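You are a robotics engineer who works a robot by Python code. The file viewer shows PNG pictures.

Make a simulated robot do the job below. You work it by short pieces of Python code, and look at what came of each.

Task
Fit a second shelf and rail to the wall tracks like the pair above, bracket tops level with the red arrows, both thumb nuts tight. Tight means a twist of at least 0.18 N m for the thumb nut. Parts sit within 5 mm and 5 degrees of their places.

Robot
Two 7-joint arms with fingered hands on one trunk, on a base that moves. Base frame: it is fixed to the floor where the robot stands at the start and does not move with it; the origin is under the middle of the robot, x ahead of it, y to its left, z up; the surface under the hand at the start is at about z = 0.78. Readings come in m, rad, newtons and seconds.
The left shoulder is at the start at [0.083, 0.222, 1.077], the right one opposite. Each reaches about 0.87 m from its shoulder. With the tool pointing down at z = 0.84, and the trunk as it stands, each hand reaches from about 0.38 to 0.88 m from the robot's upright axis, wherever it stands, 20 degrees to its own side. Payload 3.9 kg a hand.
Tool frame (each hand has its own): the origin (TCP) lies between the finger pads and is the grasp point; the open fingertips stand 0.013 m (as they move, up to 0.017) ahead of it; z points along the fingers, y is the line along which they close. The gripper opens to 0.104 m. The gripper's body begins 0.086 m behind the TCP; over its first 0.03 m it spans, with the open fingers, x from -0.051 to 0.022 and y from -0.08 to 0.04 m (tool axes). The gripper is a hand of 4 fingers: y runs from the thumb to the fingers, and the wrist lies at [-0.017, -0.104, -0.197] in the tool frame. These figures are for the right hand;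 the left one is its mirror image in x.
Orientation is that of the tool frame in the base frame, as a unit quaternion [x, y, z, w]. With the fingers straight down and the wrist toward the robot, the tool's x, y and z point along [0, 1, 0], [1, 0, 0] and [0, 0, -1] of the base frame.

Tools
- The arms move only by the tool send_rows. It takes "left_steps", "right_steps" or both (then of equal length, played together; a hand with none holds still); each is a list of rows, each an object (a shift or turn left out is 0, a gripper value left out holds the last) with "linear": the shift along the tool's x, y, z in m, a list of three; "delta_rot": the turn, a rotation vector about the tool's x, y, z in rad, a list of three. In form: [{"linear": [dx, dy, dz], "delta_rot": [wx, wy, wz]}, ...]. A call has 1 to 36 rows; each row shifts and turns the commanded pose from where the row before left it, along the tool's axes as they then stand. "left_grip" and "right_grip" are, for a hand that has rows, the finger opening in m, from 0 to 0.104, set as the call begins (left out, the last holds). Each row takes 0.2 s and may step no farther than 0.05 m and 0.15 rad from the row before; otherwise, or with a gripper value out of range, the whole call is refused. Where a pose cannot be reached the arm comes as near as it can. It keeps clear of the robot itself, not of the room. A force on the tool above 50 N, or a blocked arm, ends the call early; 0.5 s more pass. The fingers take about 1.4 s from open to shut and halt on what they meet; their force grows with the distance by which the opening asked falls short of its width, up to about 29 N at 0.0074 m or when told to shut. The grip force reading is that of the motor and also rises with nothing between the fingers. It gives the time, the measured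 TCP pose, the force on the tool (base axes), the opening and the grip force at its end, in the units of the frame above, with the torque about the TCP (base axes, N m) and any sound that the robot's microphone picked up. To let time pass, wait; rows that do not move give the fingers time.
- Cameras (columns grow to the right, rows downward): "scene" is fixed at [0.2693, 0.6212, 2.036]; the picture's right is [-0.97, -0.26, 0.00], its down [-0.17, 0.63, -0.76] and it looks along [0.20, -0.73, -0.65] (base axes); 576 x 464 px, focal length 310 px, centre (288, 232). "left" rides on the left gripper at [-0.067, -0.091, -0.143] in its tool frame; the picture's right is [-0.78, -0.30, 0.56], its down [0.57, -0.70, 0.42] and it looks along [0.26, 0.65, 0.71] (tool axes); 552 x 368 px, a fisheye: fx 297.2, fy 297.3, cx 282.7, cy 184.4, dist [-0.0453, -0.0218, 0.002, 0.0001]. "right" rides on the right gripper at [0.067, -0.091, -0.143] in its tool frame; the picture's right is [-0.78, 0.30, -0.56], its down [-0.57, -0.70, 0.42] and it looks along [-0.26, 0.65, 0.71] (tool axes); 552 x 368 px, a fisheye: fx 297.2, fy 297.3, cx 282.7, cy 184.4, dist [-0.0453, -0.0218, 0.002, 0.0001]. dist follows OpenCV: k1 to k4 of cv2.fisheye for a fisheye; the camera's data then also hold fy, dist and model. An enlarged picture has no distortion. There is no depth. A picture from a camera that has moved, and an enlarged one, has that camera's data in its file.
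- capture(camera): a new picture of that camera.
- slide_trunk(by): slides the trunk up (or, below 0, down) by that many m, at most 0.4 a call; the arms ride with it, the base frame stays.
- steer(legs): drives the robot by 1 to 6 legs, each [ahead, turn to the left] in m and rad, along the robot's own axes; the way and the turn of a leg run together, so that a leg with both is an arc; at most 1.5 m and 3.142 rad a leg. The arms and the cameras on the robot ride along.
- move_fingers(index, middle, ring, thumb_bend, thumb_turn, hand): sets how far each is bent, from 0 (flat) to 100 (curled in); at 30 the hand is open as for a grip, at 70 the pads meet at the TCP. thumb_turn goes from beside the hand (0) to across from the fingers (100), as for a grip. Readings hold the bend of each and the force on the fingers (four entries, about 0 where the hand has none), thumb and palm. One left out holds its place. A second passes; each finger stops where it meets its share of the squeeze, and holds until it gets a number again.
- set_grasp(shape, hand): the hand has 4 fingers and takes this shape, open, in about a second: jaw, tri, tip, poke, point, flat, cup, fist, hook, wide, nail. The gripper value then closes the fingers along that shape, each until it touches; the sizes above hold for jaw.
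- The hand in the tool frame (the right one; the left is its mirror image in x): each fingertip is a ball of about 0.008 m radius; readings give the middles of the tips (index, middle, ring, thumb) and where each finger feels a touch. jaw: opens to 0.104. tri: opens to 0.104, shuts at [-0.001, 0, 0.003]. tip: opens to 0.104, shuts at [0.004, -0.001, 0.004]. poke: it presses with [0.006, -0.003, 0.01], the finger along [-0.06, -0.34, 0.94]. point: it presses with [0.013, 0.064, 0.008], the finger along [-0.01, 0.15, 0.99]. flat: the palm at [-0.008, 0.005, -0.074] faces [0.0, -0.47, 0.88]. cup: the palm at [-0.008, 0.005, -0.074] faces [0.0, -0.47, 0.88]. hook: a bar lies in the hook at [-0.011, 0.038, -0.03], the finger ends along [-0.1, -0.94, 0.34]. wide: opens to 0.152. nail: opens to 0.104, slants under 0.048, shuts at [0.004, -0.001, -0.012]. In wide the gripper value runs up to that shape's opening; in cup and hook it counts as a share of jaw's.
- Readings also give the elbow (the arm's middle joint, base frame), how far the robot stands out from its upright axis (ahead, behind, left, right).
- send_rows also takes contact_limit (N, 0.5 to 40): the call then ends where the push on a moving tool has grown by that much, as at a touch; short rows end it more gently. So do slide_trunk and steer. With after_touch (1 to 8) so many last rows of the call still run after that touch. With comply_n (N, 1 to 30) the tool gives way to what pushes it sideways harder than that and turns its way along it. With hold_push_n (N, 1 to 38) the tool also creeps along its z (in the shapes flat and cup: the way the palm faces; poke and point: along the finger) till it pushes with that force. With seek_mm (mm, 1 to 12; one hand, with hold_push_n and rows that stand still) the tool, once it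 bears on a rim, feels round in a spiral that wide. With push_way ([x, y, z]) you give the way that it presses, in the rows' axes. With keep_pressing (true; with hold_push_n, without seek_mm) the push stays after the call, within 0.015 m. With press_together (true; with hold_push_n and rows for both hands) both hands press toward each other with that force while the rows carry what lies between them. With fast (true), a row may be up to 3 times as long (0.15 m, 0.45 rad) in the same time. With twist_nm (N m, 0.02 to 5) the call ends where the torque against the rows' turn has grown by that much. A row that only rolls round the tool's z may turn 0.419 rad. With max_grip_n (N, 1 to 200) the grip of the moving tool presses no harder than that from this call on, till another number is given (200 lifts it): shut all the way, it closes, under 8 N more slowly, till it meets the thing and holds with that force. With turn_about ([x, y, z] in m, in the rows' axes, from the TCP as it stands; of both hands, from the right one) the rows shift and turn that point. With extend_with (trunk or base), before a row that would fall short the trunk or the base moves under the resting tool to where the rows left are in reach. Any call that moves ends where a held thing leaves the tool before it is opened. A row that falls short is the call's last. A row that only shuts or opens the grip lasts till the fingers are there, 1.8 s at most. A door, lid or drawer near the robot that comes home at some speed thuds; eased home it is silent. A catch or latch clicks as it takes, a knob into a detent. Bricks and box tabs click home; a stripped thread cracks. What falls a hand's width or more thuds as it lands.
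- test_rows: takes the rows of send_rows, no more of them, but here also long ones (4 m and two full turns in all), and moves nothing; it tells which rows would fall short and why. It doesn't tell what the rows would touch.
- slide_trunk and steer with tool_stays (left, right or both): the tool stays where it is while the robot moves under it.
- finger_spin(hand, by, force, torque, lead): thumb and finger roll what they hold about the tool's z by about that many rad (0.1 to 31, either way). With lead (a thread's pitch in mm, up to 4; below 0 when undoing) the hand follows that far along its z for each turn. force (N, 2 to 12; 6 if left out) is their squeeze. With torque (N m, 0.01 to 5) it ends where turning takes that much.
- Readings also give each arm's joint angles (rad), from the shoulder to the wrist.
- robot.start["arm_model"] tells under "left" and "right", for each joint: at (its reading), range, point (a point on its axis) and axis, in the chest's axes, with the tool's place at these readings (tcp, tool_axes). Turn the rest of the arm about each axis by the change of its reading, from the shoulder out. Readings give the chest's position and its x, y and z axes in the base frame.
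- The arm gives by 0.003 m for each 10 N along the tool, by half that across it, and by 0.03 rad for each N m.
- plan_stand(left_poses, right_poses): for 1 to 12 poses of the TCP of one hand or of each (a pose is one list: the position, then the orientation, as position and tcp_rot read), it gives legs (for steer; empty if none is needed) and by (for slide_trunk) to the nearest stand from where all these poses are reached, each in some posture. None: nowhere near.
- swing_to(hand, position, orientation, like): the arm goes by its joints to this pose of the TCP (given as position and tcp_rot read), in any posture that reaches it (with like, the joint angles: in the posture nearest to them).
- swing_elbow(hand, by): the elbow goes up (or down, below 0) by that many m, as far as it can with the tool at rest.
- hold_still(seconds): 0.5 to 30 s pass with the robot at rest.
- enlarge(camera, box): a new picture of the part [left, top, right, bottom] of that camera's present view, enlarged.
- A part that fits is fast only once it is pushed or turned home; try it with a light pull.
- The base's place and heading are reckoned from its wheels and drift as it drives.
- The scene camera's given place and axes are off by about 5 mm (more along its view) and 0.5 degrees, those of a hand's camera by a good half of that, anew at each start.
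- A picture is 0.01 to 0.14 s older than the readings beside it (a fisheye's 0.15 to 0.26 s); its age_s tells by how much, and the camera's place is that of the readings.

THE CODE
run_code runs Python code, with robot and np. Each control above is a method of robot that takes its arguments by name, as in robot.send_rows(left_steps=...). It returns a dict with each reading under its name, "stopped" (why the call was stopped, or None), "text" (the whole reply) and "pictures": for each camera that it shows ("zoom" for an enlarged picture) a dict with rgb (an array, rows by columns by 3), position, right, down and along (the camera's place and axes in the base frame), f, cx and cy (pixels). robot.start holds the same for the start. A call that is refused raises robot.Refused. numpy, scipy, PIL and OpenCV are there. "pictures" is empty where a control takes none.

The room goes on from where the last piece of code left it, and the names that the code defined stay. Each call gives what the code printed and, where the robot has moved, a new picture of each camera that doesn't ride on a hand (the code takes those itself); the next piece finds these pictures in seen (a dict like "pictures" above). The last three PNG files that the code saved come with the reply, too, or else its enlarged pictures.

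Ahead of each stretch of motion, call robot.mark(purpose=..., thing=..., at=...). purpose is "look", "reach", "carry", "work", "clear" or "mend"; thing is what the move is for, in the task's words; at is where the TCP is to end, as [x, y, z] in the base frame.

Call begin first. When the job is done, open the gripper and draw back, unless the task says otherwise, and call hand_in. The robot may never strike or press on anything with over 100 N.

Request:
begin()

```text
The code runs in /workdir/runs/start0.
clock: 0.0
left_position: [0.5453, 0.2664, 1.0337]
left_tcp_rot: [0.707, 0.707, 0.0, 0.0]
left_wrist_force: [0.1, -0.6, 0.2]
left_ft_torque: [0.0, -0.03, 0.03]
left_opening: 0.1037
left_gripper_force: 0.1
left_shape: jaw
left_bend: [30.0, 30.0, 30.0, 30.0, 98.0]
left_finger forces: [0.0, 0.0, 0.0, 0.0, 0.0, 0.0]
left_fingertips: [[-0.0117, 0.0593, 0.0039], [0.0111, 0.0598, 0.004], [0.0348, 0.0599, -0.0006], [0.0001, -0.06, 0.0013]]
left_joint angles: [0.696, 1.206, -0.18, 2.187, 1.14, -1.698, 0.824]
left_elbow: [0.2213, 0.4736, 1.0282]
right_position: [0.4841, -0.1451, 1.0488]
right_tcp_rot: [0.707, 0.707, 0.0, 0.0]
right_wrist_force: [-0.3, 0.3, 0.4]
right_ft_torque: [0.0, -0.02, -0.01]
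right_opening: 0.1035
right_gripper_force: 0.0
right_shape: jaw
right_bend: [30.0, 30.0, 30.0, 30.0, 98.0]
right_finger forces: [0.0, 0.1, 0.0, 0.0, 0.0, 0.1]
right_fingertips: [[0.0118, 0.0596, 0.0034], [-0.0116, 0.0596, 0.004], [-0.0346, 0.0591, -0.0004], [0.0001, -0.0602, 0.0011]]
right_joint angles: [1.187, 1.285, -0.532, 2.044, -1.819, 1.688, -2.208]
right_elbow: [0.2583, -0.4531, 1.1153]
trunk travel left (down, up): [-0.525, 0.415]
robot x, y, heading: [0.0008, -0.0023, 0.004]
stands out: [0.622, 0.235, 0.551, 0.528]
chest position: [0.001, -0.0001, 1.0721]
chest axes: [[1.0, 0.0, -0.0002], [0.0, 1.0, 0.0], [0.0002, 0.0, 1.0]]
at 0 s; pictures: scene
```

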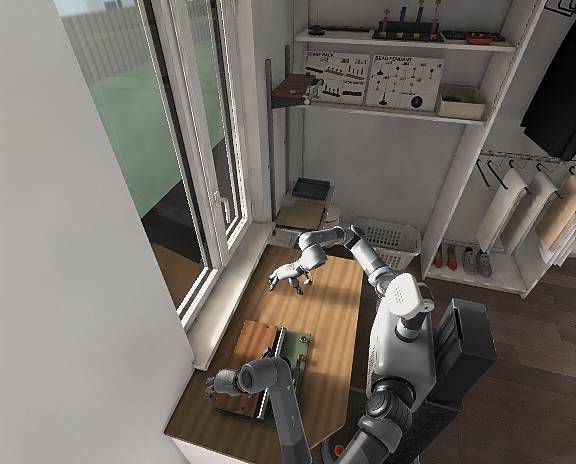

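```python
from PIL import Image
print(robot.start.keys())
print(robot.start['arm_model'])
def save(p,name,scale=1):
    im=Image.fromarray(p['rgb'])
    if scale!=1: im=im.resize((int(im.width*scale),int(im.height*scale)),Image.LANCZOS)
    im.save(name)
r=robot.enlarge(camera='scene',box=[200,300,330,440]); zparts=r['pictures']['zoom']; save(zparts,'a.png'); print({k:v for k,v in zparts.items() if k!='rgb'}, zparts['rgb'].shape)
r=robot.enlarge(camera='scene',box=[240,30,360,150]); ztr=r['pictures']['zoom']; save(ztr,'b.png')
r=robot.enlarge(camera='scene',box=[240,140,360,260]); ztr2=r['pictures']['zoom']; save(ztr2,'c.png')
```

```text
dict_keys(['stopped', 'text', 'clock', 'left_position', 'left_tcp_rot', 'left_wrist_force', 'left_ft_torque', 'left_opening', 'left_gripper_force', 'left_shape', 'left_bend', 'left_finger forces', 'left_fingertips', 'left_joint angles', 'left_elbow', 'right_position', 'right_tcp_rot', 'right_wrist_force', 'right_ft_torque', 'right_opening', 'right_gripper_force', 'right_shape', 'right_bend', 'right_finger forces', 'right_fingertips', 'right_joint angles', 'right_elbow', 'trunk travel left (down, up)', 'robot x, y, heading', 'stands out', 'chest position', 'chest axes', 'pictures', 'arm_model'])
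{'left': {'at': [0.69674, 1.20672, -0.18029, 2.18672, 1.139, -1.69908, 0.82327], 'range': [[-1.15192, 2.96706], [-0.40143, 2.56563], [-2.56563, 2.56563], [0.03491, 2.51327], [-2.86234, 2.86234], [-2.00713, 2.00713], [-3.00197, 3.00197]], 'point': [[0.0698, 0.1535, 0.0001], [0.083, 0.2216, 0.0047], [0.1173, 0.299, -0.0143], [0.2225, 0.4718, -0.0447], [0.297, 0.4097, 0.0134], [0.44, 0.2828, 0.1583], [0.4731, 0.2828, 0.1143]], 'axis': [[0.0, -0.9553, -0.2955], [0.7669, -0.1897, 0.6132], [-0.3955, -0.8921, 0.2187], [0.3599, -0.3696, -0.8567], [-0.4613, 0.7277, -0.5077], [-0.586, -0.6795, -0.4415], [-0.6018, 0.0001, 0.7987]], 'slides': [False, False, False, False, False, False, False], 'tcp': [0.5444, 0.266, -0.0383], 'tool_axes': [[0.0004, 1.0, 0.0002], [1.0, -0.0004, 0.0], [0.0, 0.0002, -1.0]]}, 'right': {'at': [1.18647, 1.28474, -0.53215, 2.0443, -1.81916, 1.68721, -2.20871], 'range': [[-1.15192, 2.96706], [-0.40143, 2.56563], [-2.56563, 2.56563], [0.03491, 2.51327], [-2.86234, 2.86234], [-2.00713, 2.00713], [-3.00197, 3.00197]], 'point': [[0.0698, -0.1536, 0.0001], [0.0889, -0.2193, 0.0123], [0.1333, -0.2936, 0.0165], [0.2584, -0.4535, 0.042], [0.3256, -0.383, 0.0994], [0.3794, -0.1614, 0.1737], [0.4125, -0.1614, 0.1298]], 'axis': [[0.0, -0.9553, 0.2955], [-0.3748, -0.2739, -0.8857], [0.5128, -0.8572, 0.0481], [-0.4755, -0.2368, 0.8473], [0.4023, 0.7979, 0.4488], [-0.6415, 0.5955, -0.4836], [0.602, 0.0001, -0.7985]], 'slides': [False, False, False, False, False, False, False], 'tcp': [0.4839, -0.1446, -0.0228], 'tool_axes': [[-0.0001, 1.0, 0.0001], [1.0, 0.0001, 0.0002], [0.0002, 0.0001, -1.0]]}}
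{'position': array([0.2693, 0.6212, 2.036 ]), 'right': array([-0.966 , -0.2587,  0.    ]), 'down': array([-0.1688,  0.6302, -0.7579]), 'along': array([ 0.196 , -0.7321, -0.6524]), 'f': 1026.1, 'cx': 364.2, 'cy': -225.4, 'age_s': 0.101} (464, 576, 3)
at 0 s; pictures: a.png, b.png, c.png
```

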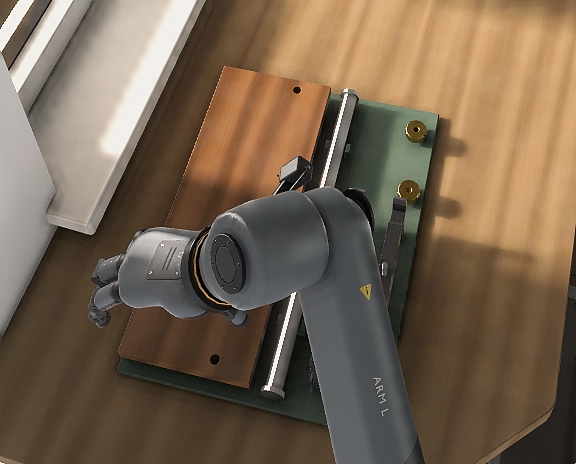

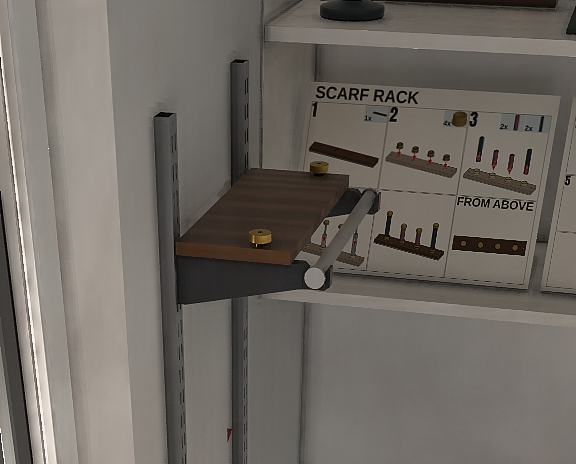

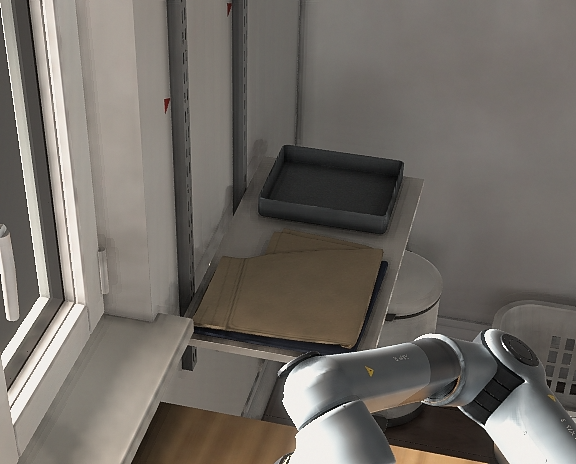

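```python
L0=robot.capture(camera='left')['pictures']['left']; save(L0,'a.png',2)
R0=robot.capture(camera='right')['pictures']['right']; save(R0,'b.png',2)
S0=robot.capture(camera='scene')['pictures']['scene']; save(S0,'c.png',2)
for p in (L0,R0,S0): print({k:v for k,v in p.items() if k!='rgb'})
```

```text
{'position': array([0.4538, 0.1998, 1.1761]), 'right': array([-0.2962, -0.7749, -0.5584]), 'down': array([-0.7019,  0.5731, -0.4229]), 'along': array([ 0.6478,  0.2667, -0.7137]), 'f': 297.2, 'cx': 282.7, 'cy': 184.4, 'fy': 297.3, 'dist': array([-0.0453, -0.0218,  0.002 ,  0.0001]), 'model': 'fisheye', 'age_s': 0.175}
{'position': array([ 0.3941, -0.0792,  1.1922]), 'right': array([ 0.2967, -0.7761,  0.5565]), 'down': array([-0.7007, -0.5729, -0.4253]), 'along': array([ 0.6489, -0.2637, -0.7138]), 'f': 297.2, 'cx': 282.7, 'cy': 184.4, 'fy': 297.3, 'dist': array([-0.0453, -0.0218,  0.002 ,  0.0001]), 'model': 'fisheye', 'age_s': 0.186}
{'position': array([0.2693, 0.6212, 2.036 ]), 'right': array([-0.966 , -0.2587,  0.    ]), 'down': array([-0.1688,  0.6302, -0.7579]), 'along': array([ 0.196 , -0.7321, -0.6524]), 'f': 309.6, 'cx': 288.0, 'cy': 232.0, 'age_s': 0.101}
at 0 s; pictures: a.png, b.png, c.png
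```

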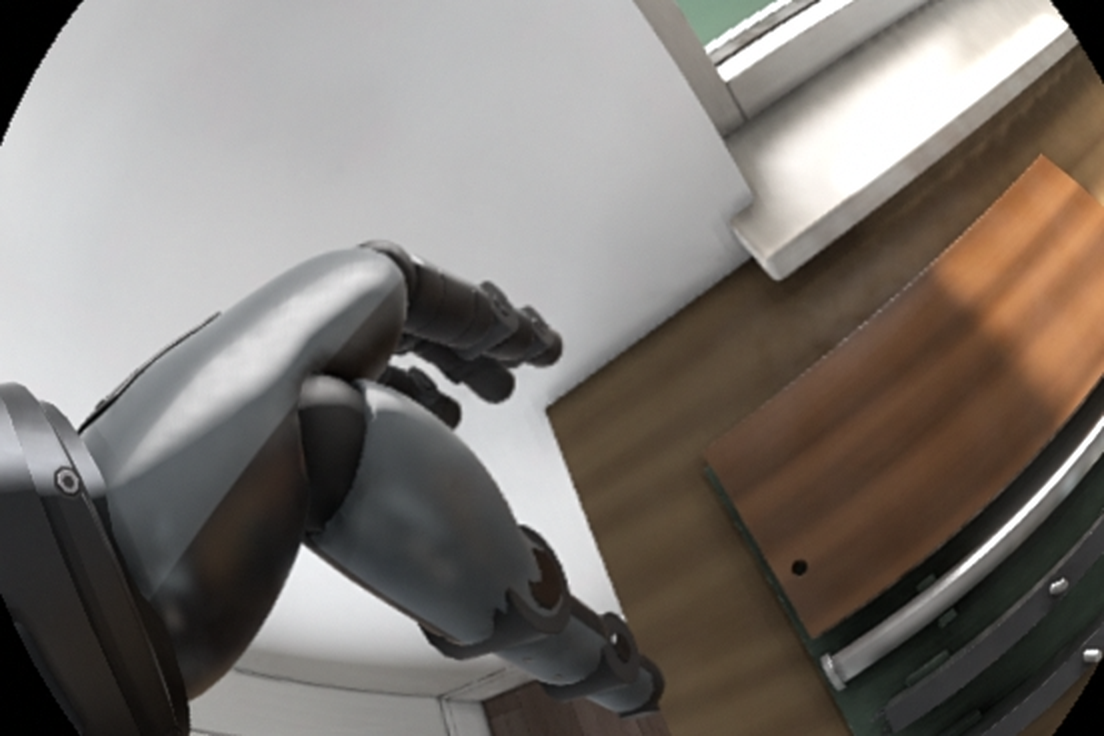

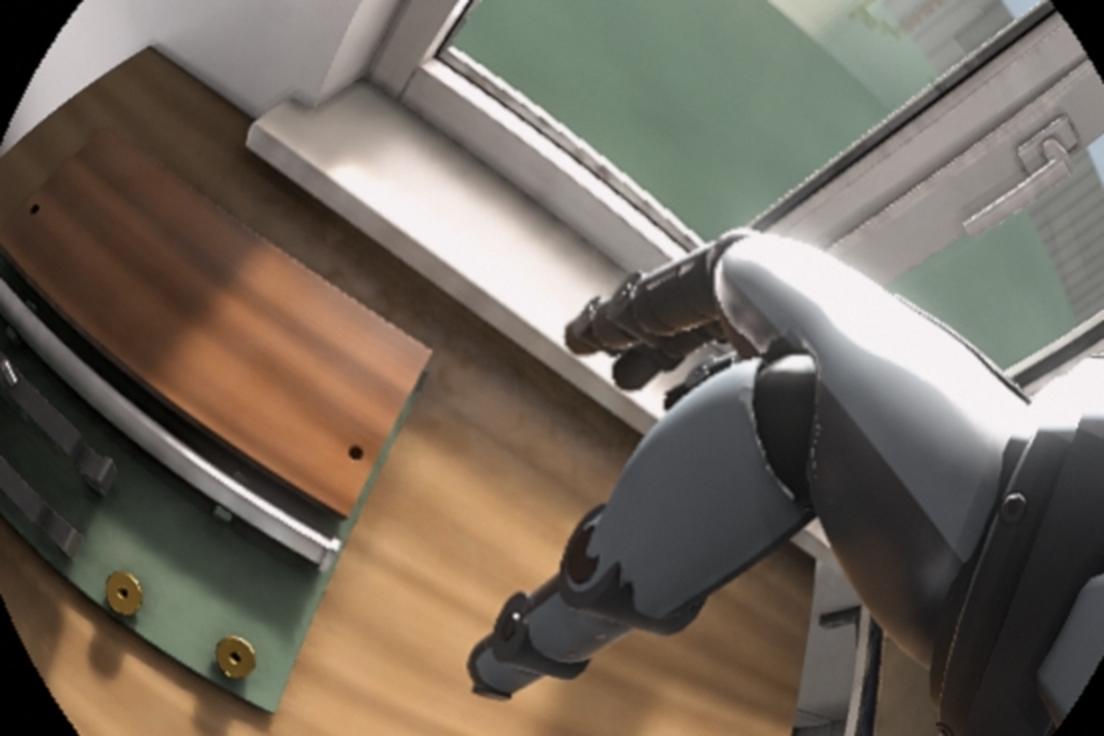

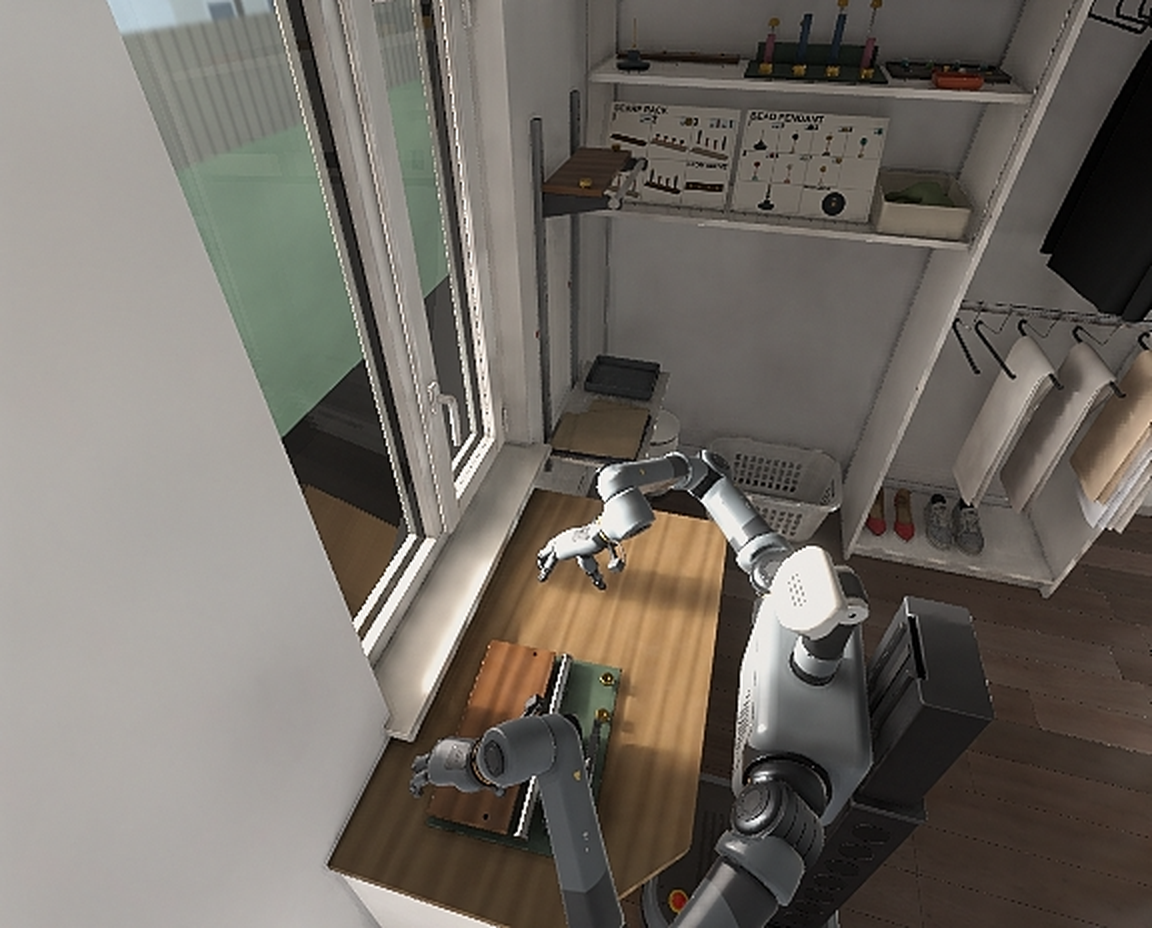

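```python
import cv2
from scipy.spatial.transform import Rotation as Rot
def ray(p,u,v):
    if p.get('model')=='fisheye':
        K=np.array([[p['f'],0,p['cx']],[0,p['fy'],p['cy']],[0,0,1.]])
        xd=(u-p['cx'])/p['f']; yd=(v-p['cy'])/p['fy']; td=np.hypot(xd,yd)
        k=p['dist']; t=td
        for i in range(30):
            f=t*(1+k[0]*t**2+k[1]*t**4+k[2]*t**6+k[3]*t**8)-td
            df=1+3*k[0]*t**2+5*k[1]*t**4+7*k[2]*t**6+9*k[3]*t**8
            t-=f/df
        s=np.sin(t)/max(td,1e-9); c=np.array([xd*s,yd*s,np.cos(t)])
    else:
        c=np.array([(u-p['cx'])/p['f'],(v-p['cy'])/p.get('fy',p['f']),1.])
    d=c[0]*np.array(p['right'])+c[1]*np.array(p['down'])+c[2]*np.array(p['along'])
    return np.array(p['position']),d/np.linalg.norm(d)
def proj(p,X):
    d=np.array(X,float)-p['position']; c=np.array([d@p['right'],d@p['down'],d@p['along']])
    if p.get('model')=='fisheye':
        r=np.hypot(c[0],c[1]); t=np.arctan2(r,c[2]); k=p['dist']
        td=t*(1+k[0]*t**2+k[1]*t**4+k[2]*t**6+k[3]*t**8)
        return np.array([p['cx']+p['f']*td*c[0]/max(r,1e-9),p['cy']+p['fy']*td*c[1]/max(r,1e-9)])
    return np.array([p['cx']+p['f']*c[0]/c[2],p['cy']+p.get('fy',p['f'])*c[1]/c[2]])
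def onplane(p,u,v,ax,val):
    o,d=ray(p,u,v); return o+d*(val-o[ax])/d[ax]
def tri(*obs):
    A=np.zeros((3,3));b=np.zeros(3);rs=[]
    for p,u,v in obs:
        o,d=ray(p,u,v); M=np.eye(3)-np.outer(d,d); A+=M;b+=M@o; rs.append((o,M))
    X=np.linalg.solve(A,b)
    return X.round(4),[round(float(np.linalg.norm(M@(X-o))),4) for o,M in rs]
def zoom(cam,box,name=None,scale=1):
    p=robot.enlarge(camera=cam,box=box)['pictures']['zoom']
    if name: save(p,name,scale)
    return p
zR1=zoom('right',[0,130,150,330],'a.png',2)
zL1=zoom('left',[400,230,552,368],'b.png',2)
zS1=zoom('scene',[262,62,330,116],'c.png',2)
print(zR1['rgb'].shape,zL1['rgb'].shape,zS1['rgb'].shape)
```

```text
(552, 552, 3) (552, 552, 3) (464, 576, 3)
at 0 s; pictures: a.png, b.png, c.png
```

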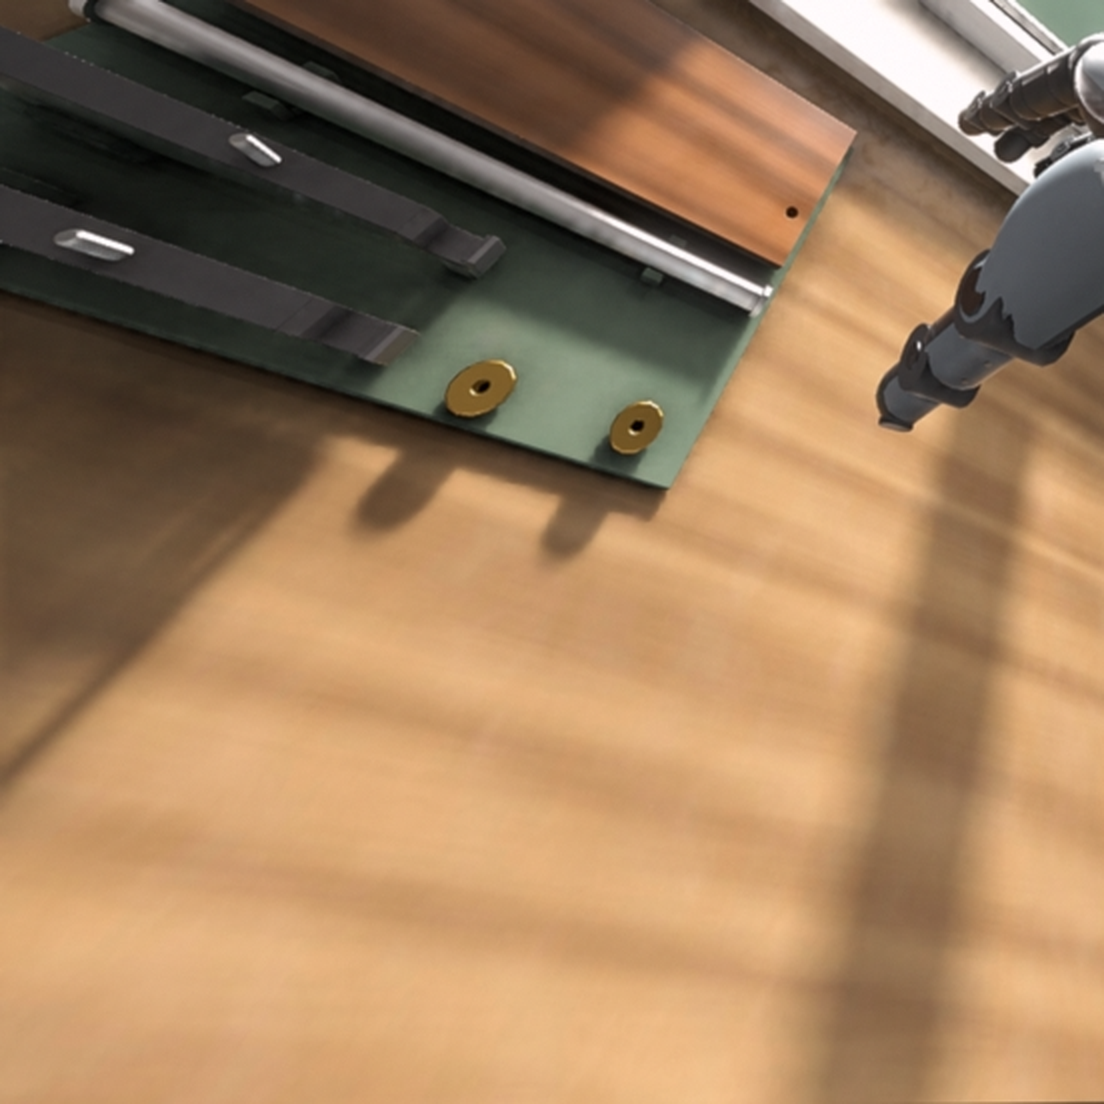

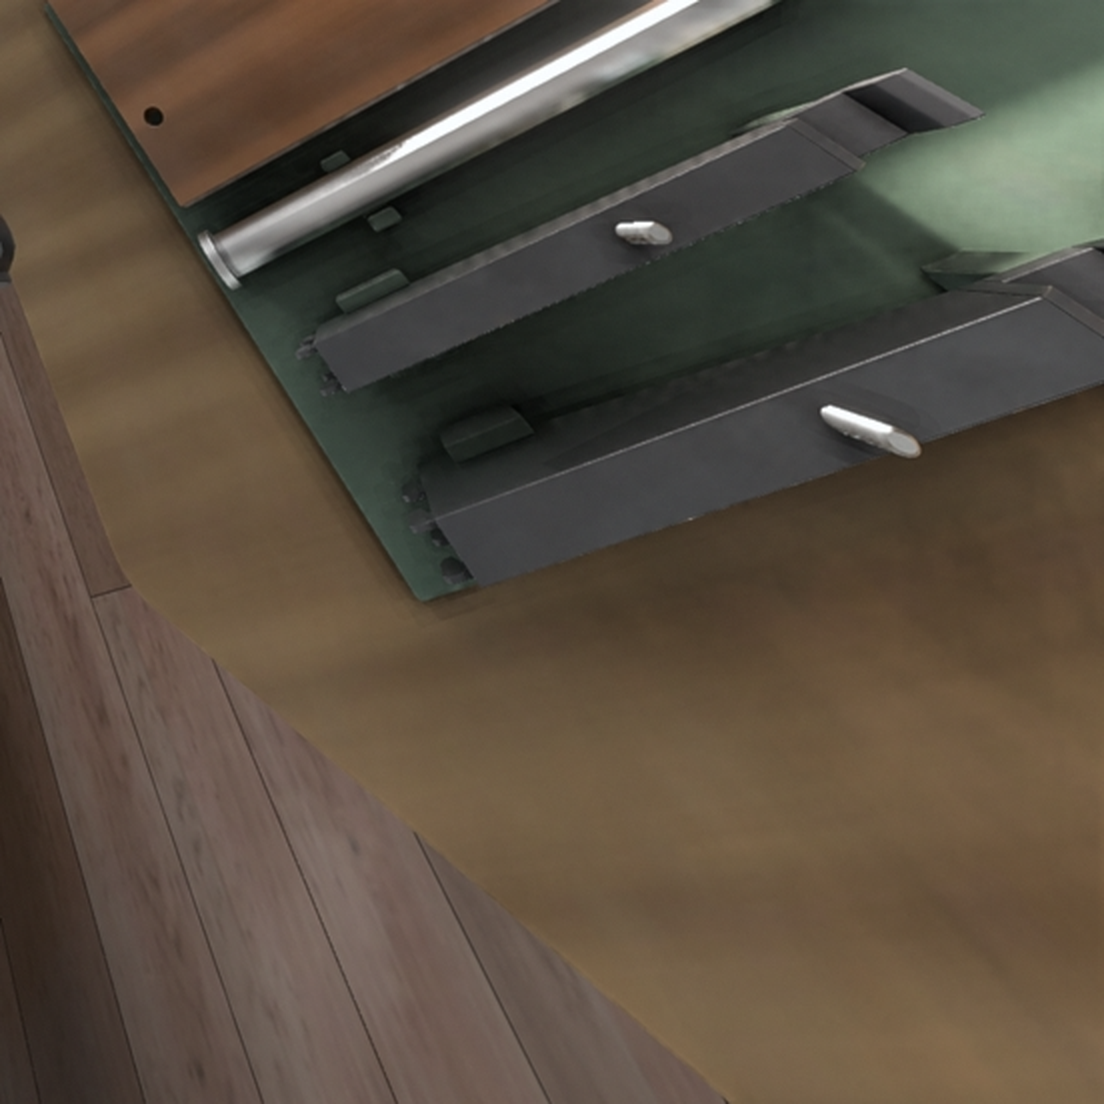

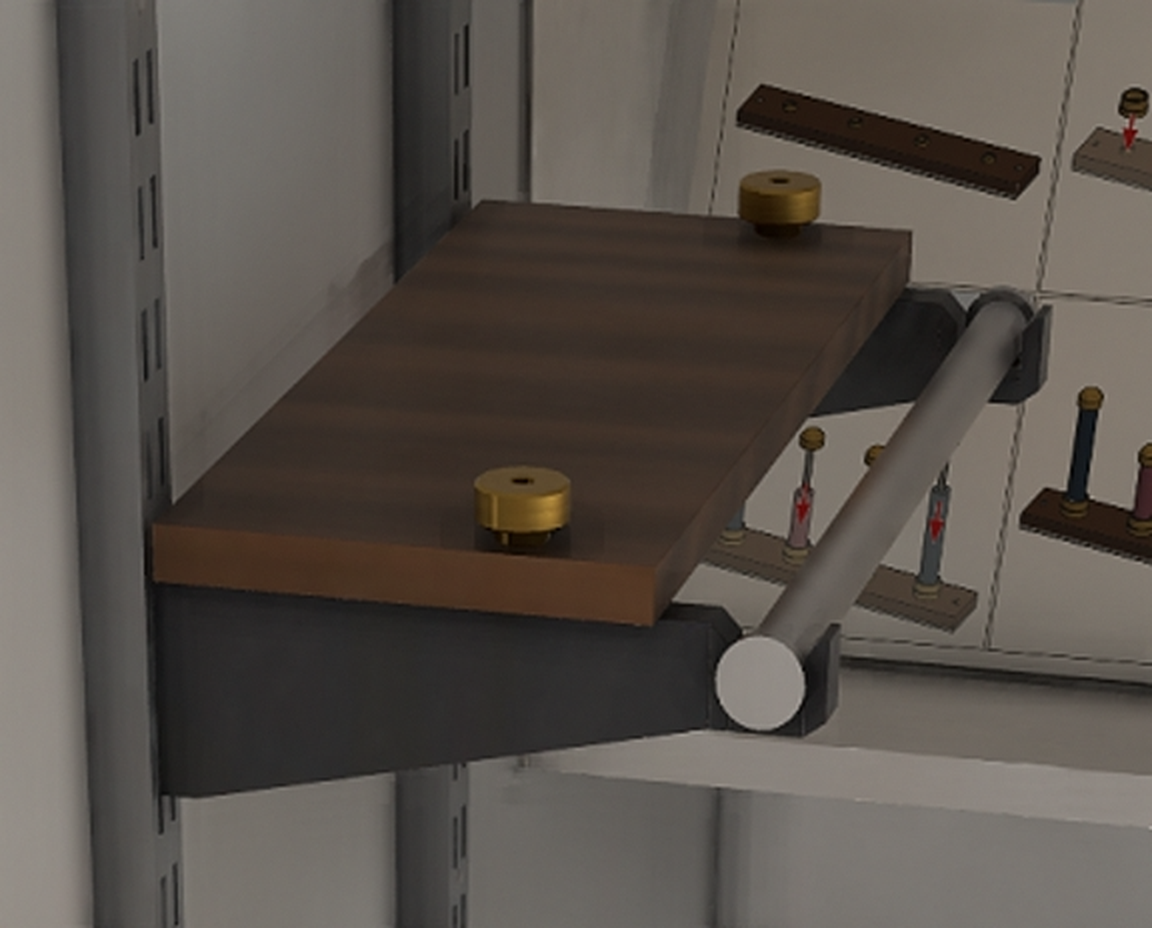

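```python
zL2=zoom('left',[425,320,485,368],'a.png',2)
zS2=zoom('scene',[255,135,305,185],'b.png',2)
zS3=zoom('scene',[260,180,330,250],'c.png',2)
for p in (zR1,zL1,zL2,zS1,zS2): print({k:v for k,v in p.items() if k!='rgb'})
```

```text
{'position': array([ 0.3941, -0.0792,  1.1922]), 'right': array([ 0.2967, -0.7761,  0.5565]), 'down': array([-0.7007, -0.5729, -0.4253]), 'along': array([ 0.6489, -0.2637, -0.7138]), 'f': 223.6, 'cx': 479.1, 'cy': 72.5, 'age_s': 0.186}
{'position': array([0.4538, 0.1998, 1.1761]), 'right': array([-0.2962, -0.7749, -0.5584]), 'down': array([-0.7019,  0.5731, -0.4229]), 'along': array([ 0.6478,  0.2667, -0.7137]), 'f': 278.9, 'cx': -46.2, 'cy': -46.2, 'age_s': 0.175}
{'position': array([0.4538, 0.1998, 1.1761]), 'right': array([-0.2962, -0.7749, -0.5584]), 'down': array([-0.7019,  0.5731, -0.4229]), 'along': array([ 0.6478,  0.2667, -0.7137]), 'f': 1062.9, 'cx': -620.6, 'cy': -551.7, 'age_s': 0.175}
{'position': array([0.2693, 0.6212, 2.036 ]), 'right': array([-0.966 , -0.2587,  0.    ]), 'down': array([-0.1688,  0.6302, -0.7579]), 'along': array([ 0.196 , -0.7321, -0.6524]), 'f': 2622.4, 'cx': 220.2, 'cy': 1443.3, 'age_s': 0.101}
{'position': array([0.2693, 0.6212, 2.036 ]), 'right': array([-0.966 , -0.2587,  0.    ]), 'down': array([-0.1688,  0.6302, -0.7579]), 'along': array([ 0.196 , -0.7321, -0.6524]), 'f': 2873.0, 'cx': 362.2, 'cy': 900.2, 'age_s': 0.101}
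at 0 s; pictures: a.png, b.png, c.png
```

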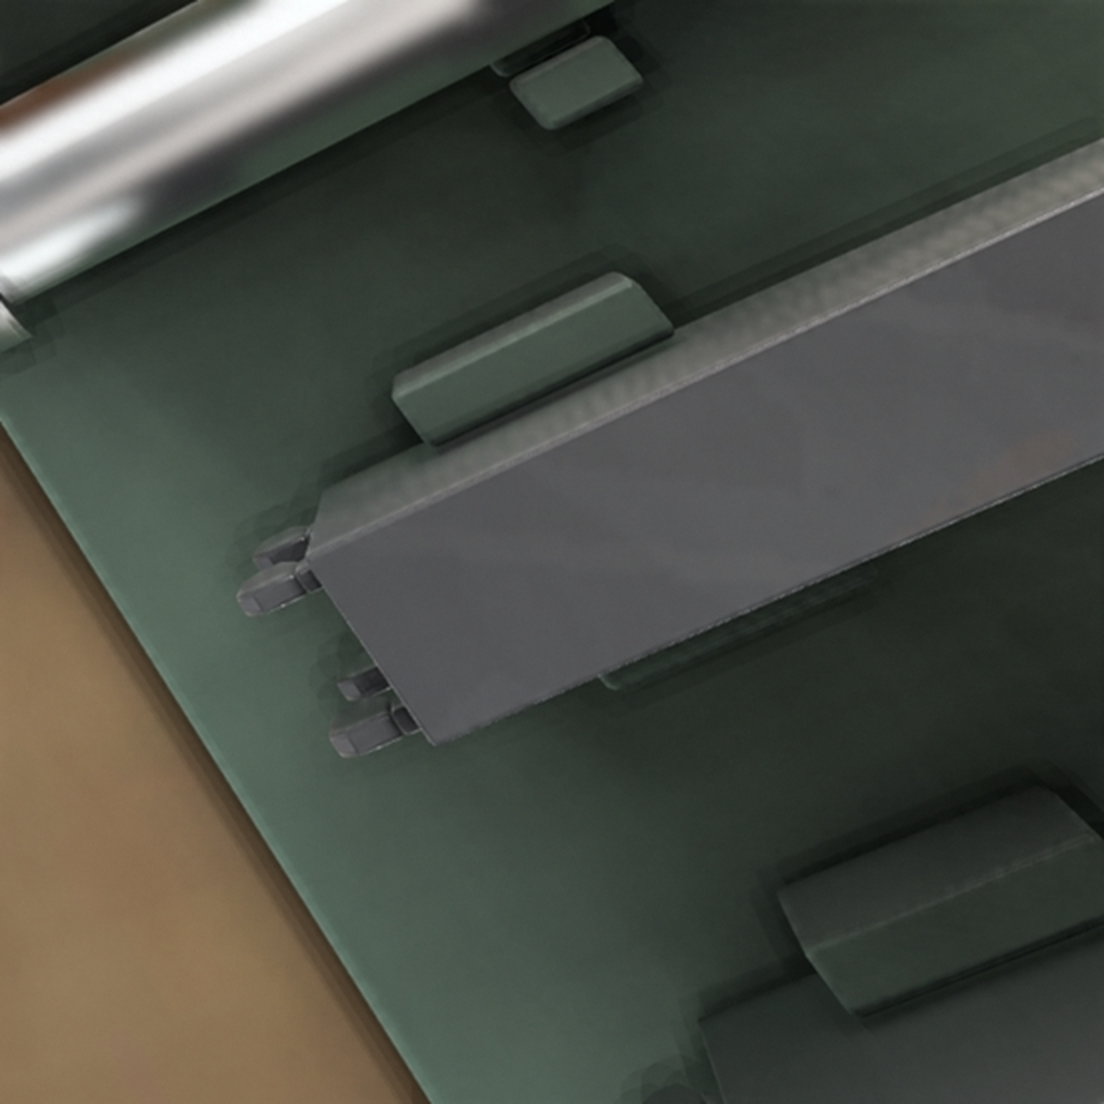

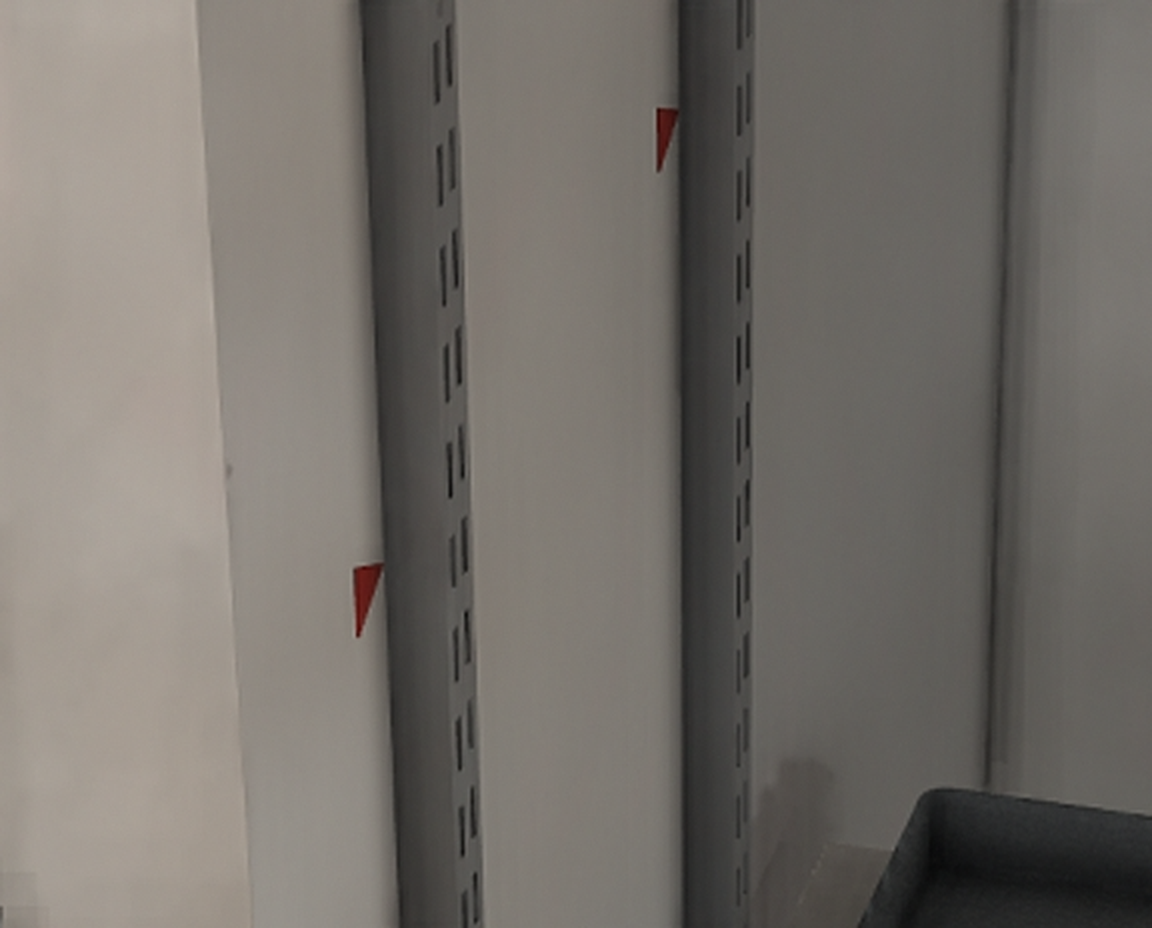

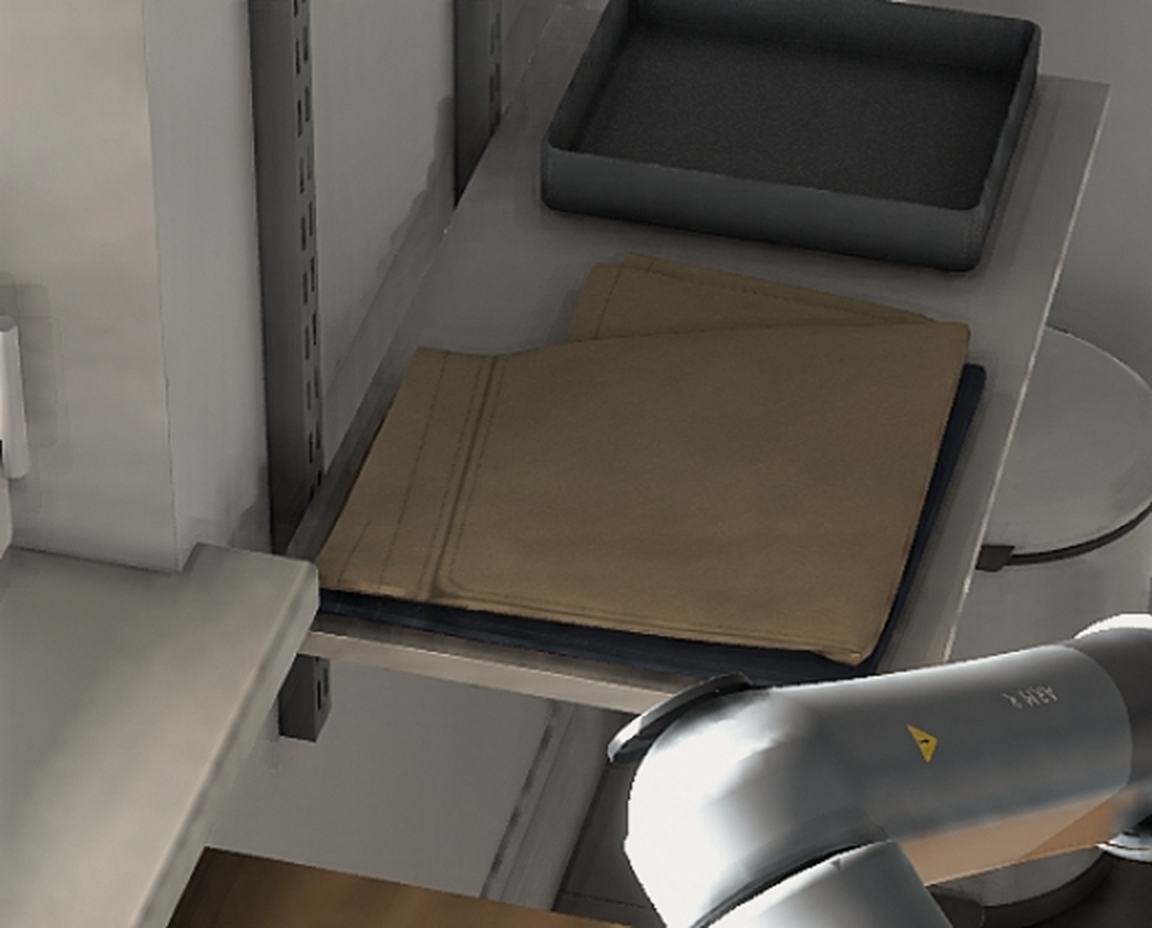

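```python
np.set_printoptions(precision=4,suppress=True,linewidth=150)
h=lambda p,u,v,s=2:(p,(u+0.5)/s-0.5,(v+0.5)/s-0.5)
print('table corner wall left', tri(h(S0,328,866),h(L0,548,408),h(R0,152,46)))
for n,(u,v) in dict(wallR=(535,490),frontR=(728,520),frontL=(690,850),ch=(620,897)).items(): print(n,onplane(*h(S0,u,v),2,0.78))
print('shelf corner far-left',tri(h(L0,704,460),(zparts,118,357)))
print('shelf corner far-right',tri(h(L0,1043,154),h(R0,432,351),(zparts,224,66)))
print('shelf corner near-right',tri(h(R0,348,517),(zparts,331,86)))
print('shelf corner near-left',tri(h(L0,815,638),(zparts,249,386)))
print('hole L',tri(h(L0,799,567),h(R0,35,208),(zparts,214.5,359.5)), tri(h(zL1,153,116),(zparts,214.5,359.5)))
print('hole R',tri(h(R0,356,452),(zparts,296.5,90)))
print('nut1',tri(h(zR1,481,387),(zparts,408,189)))
print('nut2',tri(h(zR1,636,426),(zparts,416,129)))
print('stud far top',tri(h(zL1,658,235),h(zR1,243,141)))
print('stud near top',tri(h(zL1,905,447),h(zR1,67,238)))
print('stud far base',tri(h(zL1,625,230),h(zR1,272,158)))
print('stud near base',tri(h(zL1,830,413),h(zR1,124,252)))
```

```text
table corner wall left (array([0.7937, 0.3793, 0.774 ]), [0.0013, 0.0024, 0.0026])
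wallR [ 0.7356 -0.6443  0.78  ]
frontR [ 0.1726 -0.6672  0.78  ]
frontL [0.173  0.1887 0.78  ]
ch [0.2802 0.2916 0.78  ]
shelf corner far-left (array([0.6437, 0.2681, 0.8085]), [0.0021, 0.0021])
shelf corner far-right (array([ 0.6635, -0.1084,  0.8171]), [0.002, 0.0031, 0.002])
shelf corner near-right (array([ 0.5157, -0.1183,  0.8122]), [0.0024, 0.0024])
shelf corner near-left (array([0.4937, 0.2571, 0.8098]), [0.002, 0.002])
hole L (array([0.54  , 0.244 , 0.8129]), [0.0028, 0.0018, 0.001]) (array([0.5379, 0.2448, 0.8176]), [0.0018, 0.0018])
hole R (array([ 0.5589, -0.1005,  0.8128]), [0.0026, 0.0026])
nut1 (array([ 0.3818, -0.0127,  0.7925]), [0.0002, 0.0002])
nut2 (array([ 0.3916, -0.0978,  0.7897]), [0.0011, 0.0011])
stud far top (array([0.4277, 0.1203, 0.869 ]), [0.003, 0.003])
stud near top (array([0.3763, 0.1179, 0.8707]), [0.0031, 0.0031])
stud far base (array([0.4294, 0.1208, 0.8468]), [0.0028, 0.0028])
stud near base (array([0.3781, 0.1181, 0.8449]), [0.0026, 0.0026])
at 0 s; pictures: none, as the robot has not moved
```

```python
for z in (1.40,1.45,1.5,1.55):
    P=[onplane(*h(zS1,u,v),2,z) for u,v in [(155,523),(655,567),(911,232),(482,200)]]
    print(z,np.array(P).round(3).tolist(),[round(np.linalg.norm(P[i]-P[(i+1)%4]),4) for i in range(4)])
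for x in (0.76,0.77,0.78,0.79,0.80):
    print(x,'arrowL',onplane(*h(zS2,383,563),0,x),onplane(*h(zS2,354,568),0,x),onplane(*h(zS2,358,637),0,x),'arrowR',onplane(*h(zS2,678,110),0,x))
    print('   back corners',onplane(*h(zS1,155,523),0,x),onplane(*h(zS1,482,200),0,x))
```

```text
1.4 [[0.934, -1.43, 1.4], [0.733, -1.427, 1.4], [0.731, -1.921, 1.4], [0.931, -1.924, 1.4]] [np.float64(0.2009), np.float64(0.4942), np.float64(0.2009), np.float64(0.4947)]
1.45 [[0.882, -1.268, 1.45], [0.697, -1.266, 1.45], [0.694, -1.722, 1.45], [0.879, -1.724, 1.45]] [np.float64(0.1851), np.float64(0.4553), np.float64(0.1851), np.float64(0.4558)]
1.5 [[0.829, -1.107, 1.5], [0.66, -1.105, 1.5], [0.658, -1.522, 1.5], [0.827, -1.524, 1.5]] [np.float64(0.1693), np.float64(0.4165), np.float64(0.1693), np.float64(0.4169)]
1.55 [[0.777, -0.946, 1.55], [0.624, -0.944, 1.55], [0.622, -1.322, 1.55], [0.775, -1.324, 1.55]] [np.float64(0.1535), np.float64(0.3776), np.float64(0.1535), np.float64(0.3781)]
0.76 arrowL [ 0.76   -0.822   1.2079] [ 0.76   -0.7958  1.2201] [ 0.76   -0.7964  1.1973] arrowR [ 0.76   -1.1504  1.2051]
   back corners [ 0.76   -0.8929  1.5664] [ 0.76   -1.2655  1.5646]
0.77 arrowL [ 0.77   -0.8514  1.1911] [ 0.77   -0.8246  1.2035] [ 0.77   -0.8253  1.1802] arrowR [ 0.77   -1.1865  1.1881]
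   back corners [ 0.77   -0.9238  1.5568] [ 0.77   -1.3039  1.555 ]
0.78 arrowL [ 0.78   -0.8808  1.1742] [ 0.78   -0.8535  1.1869] [ 0.78   -0.8542  1.1631] arrowR [ 0.78   -1.2226  1.1712]
   back corners [ 0.78   -0.9547  1.5473] [ 0.78   -1.3424  1.5454]
0.79 arrowL [ 0.79   -0.9103  1.1573] [ 0.79   -0.8824  1.1702] [ 0.79   -0.8831  1.146 ] arrowR [ 0.79   -1.2587  1.1543]
   back corners [ 0.79   -0.9855  1.5377] [ 0.79   -1.3808  1.5358]
0.8 arrowL [ 0.8    -0.9397  1.1404] [ 0.8    -0.9113  1.1536] [ 0.8    -0.912   1.1289] arrowR [ 0.8    -1.2948  1.1373]
   back corners [ 0.8    -1.0164  1.5281] [ 0.8    -1.4193  1.5262]
at 0 s; pictures: none, as the robot has not moved
```

```python
zS4=zoom('scene',[300,170,480,320],'a.png',2)
zS5=zoom('scene',[280,330,480,464],'b.png',2)
zR2=zoom('right',[380,260,470,368],'c.png',2)
```

```text
at 0 s; pictures: a.png, b.png, c.png
```

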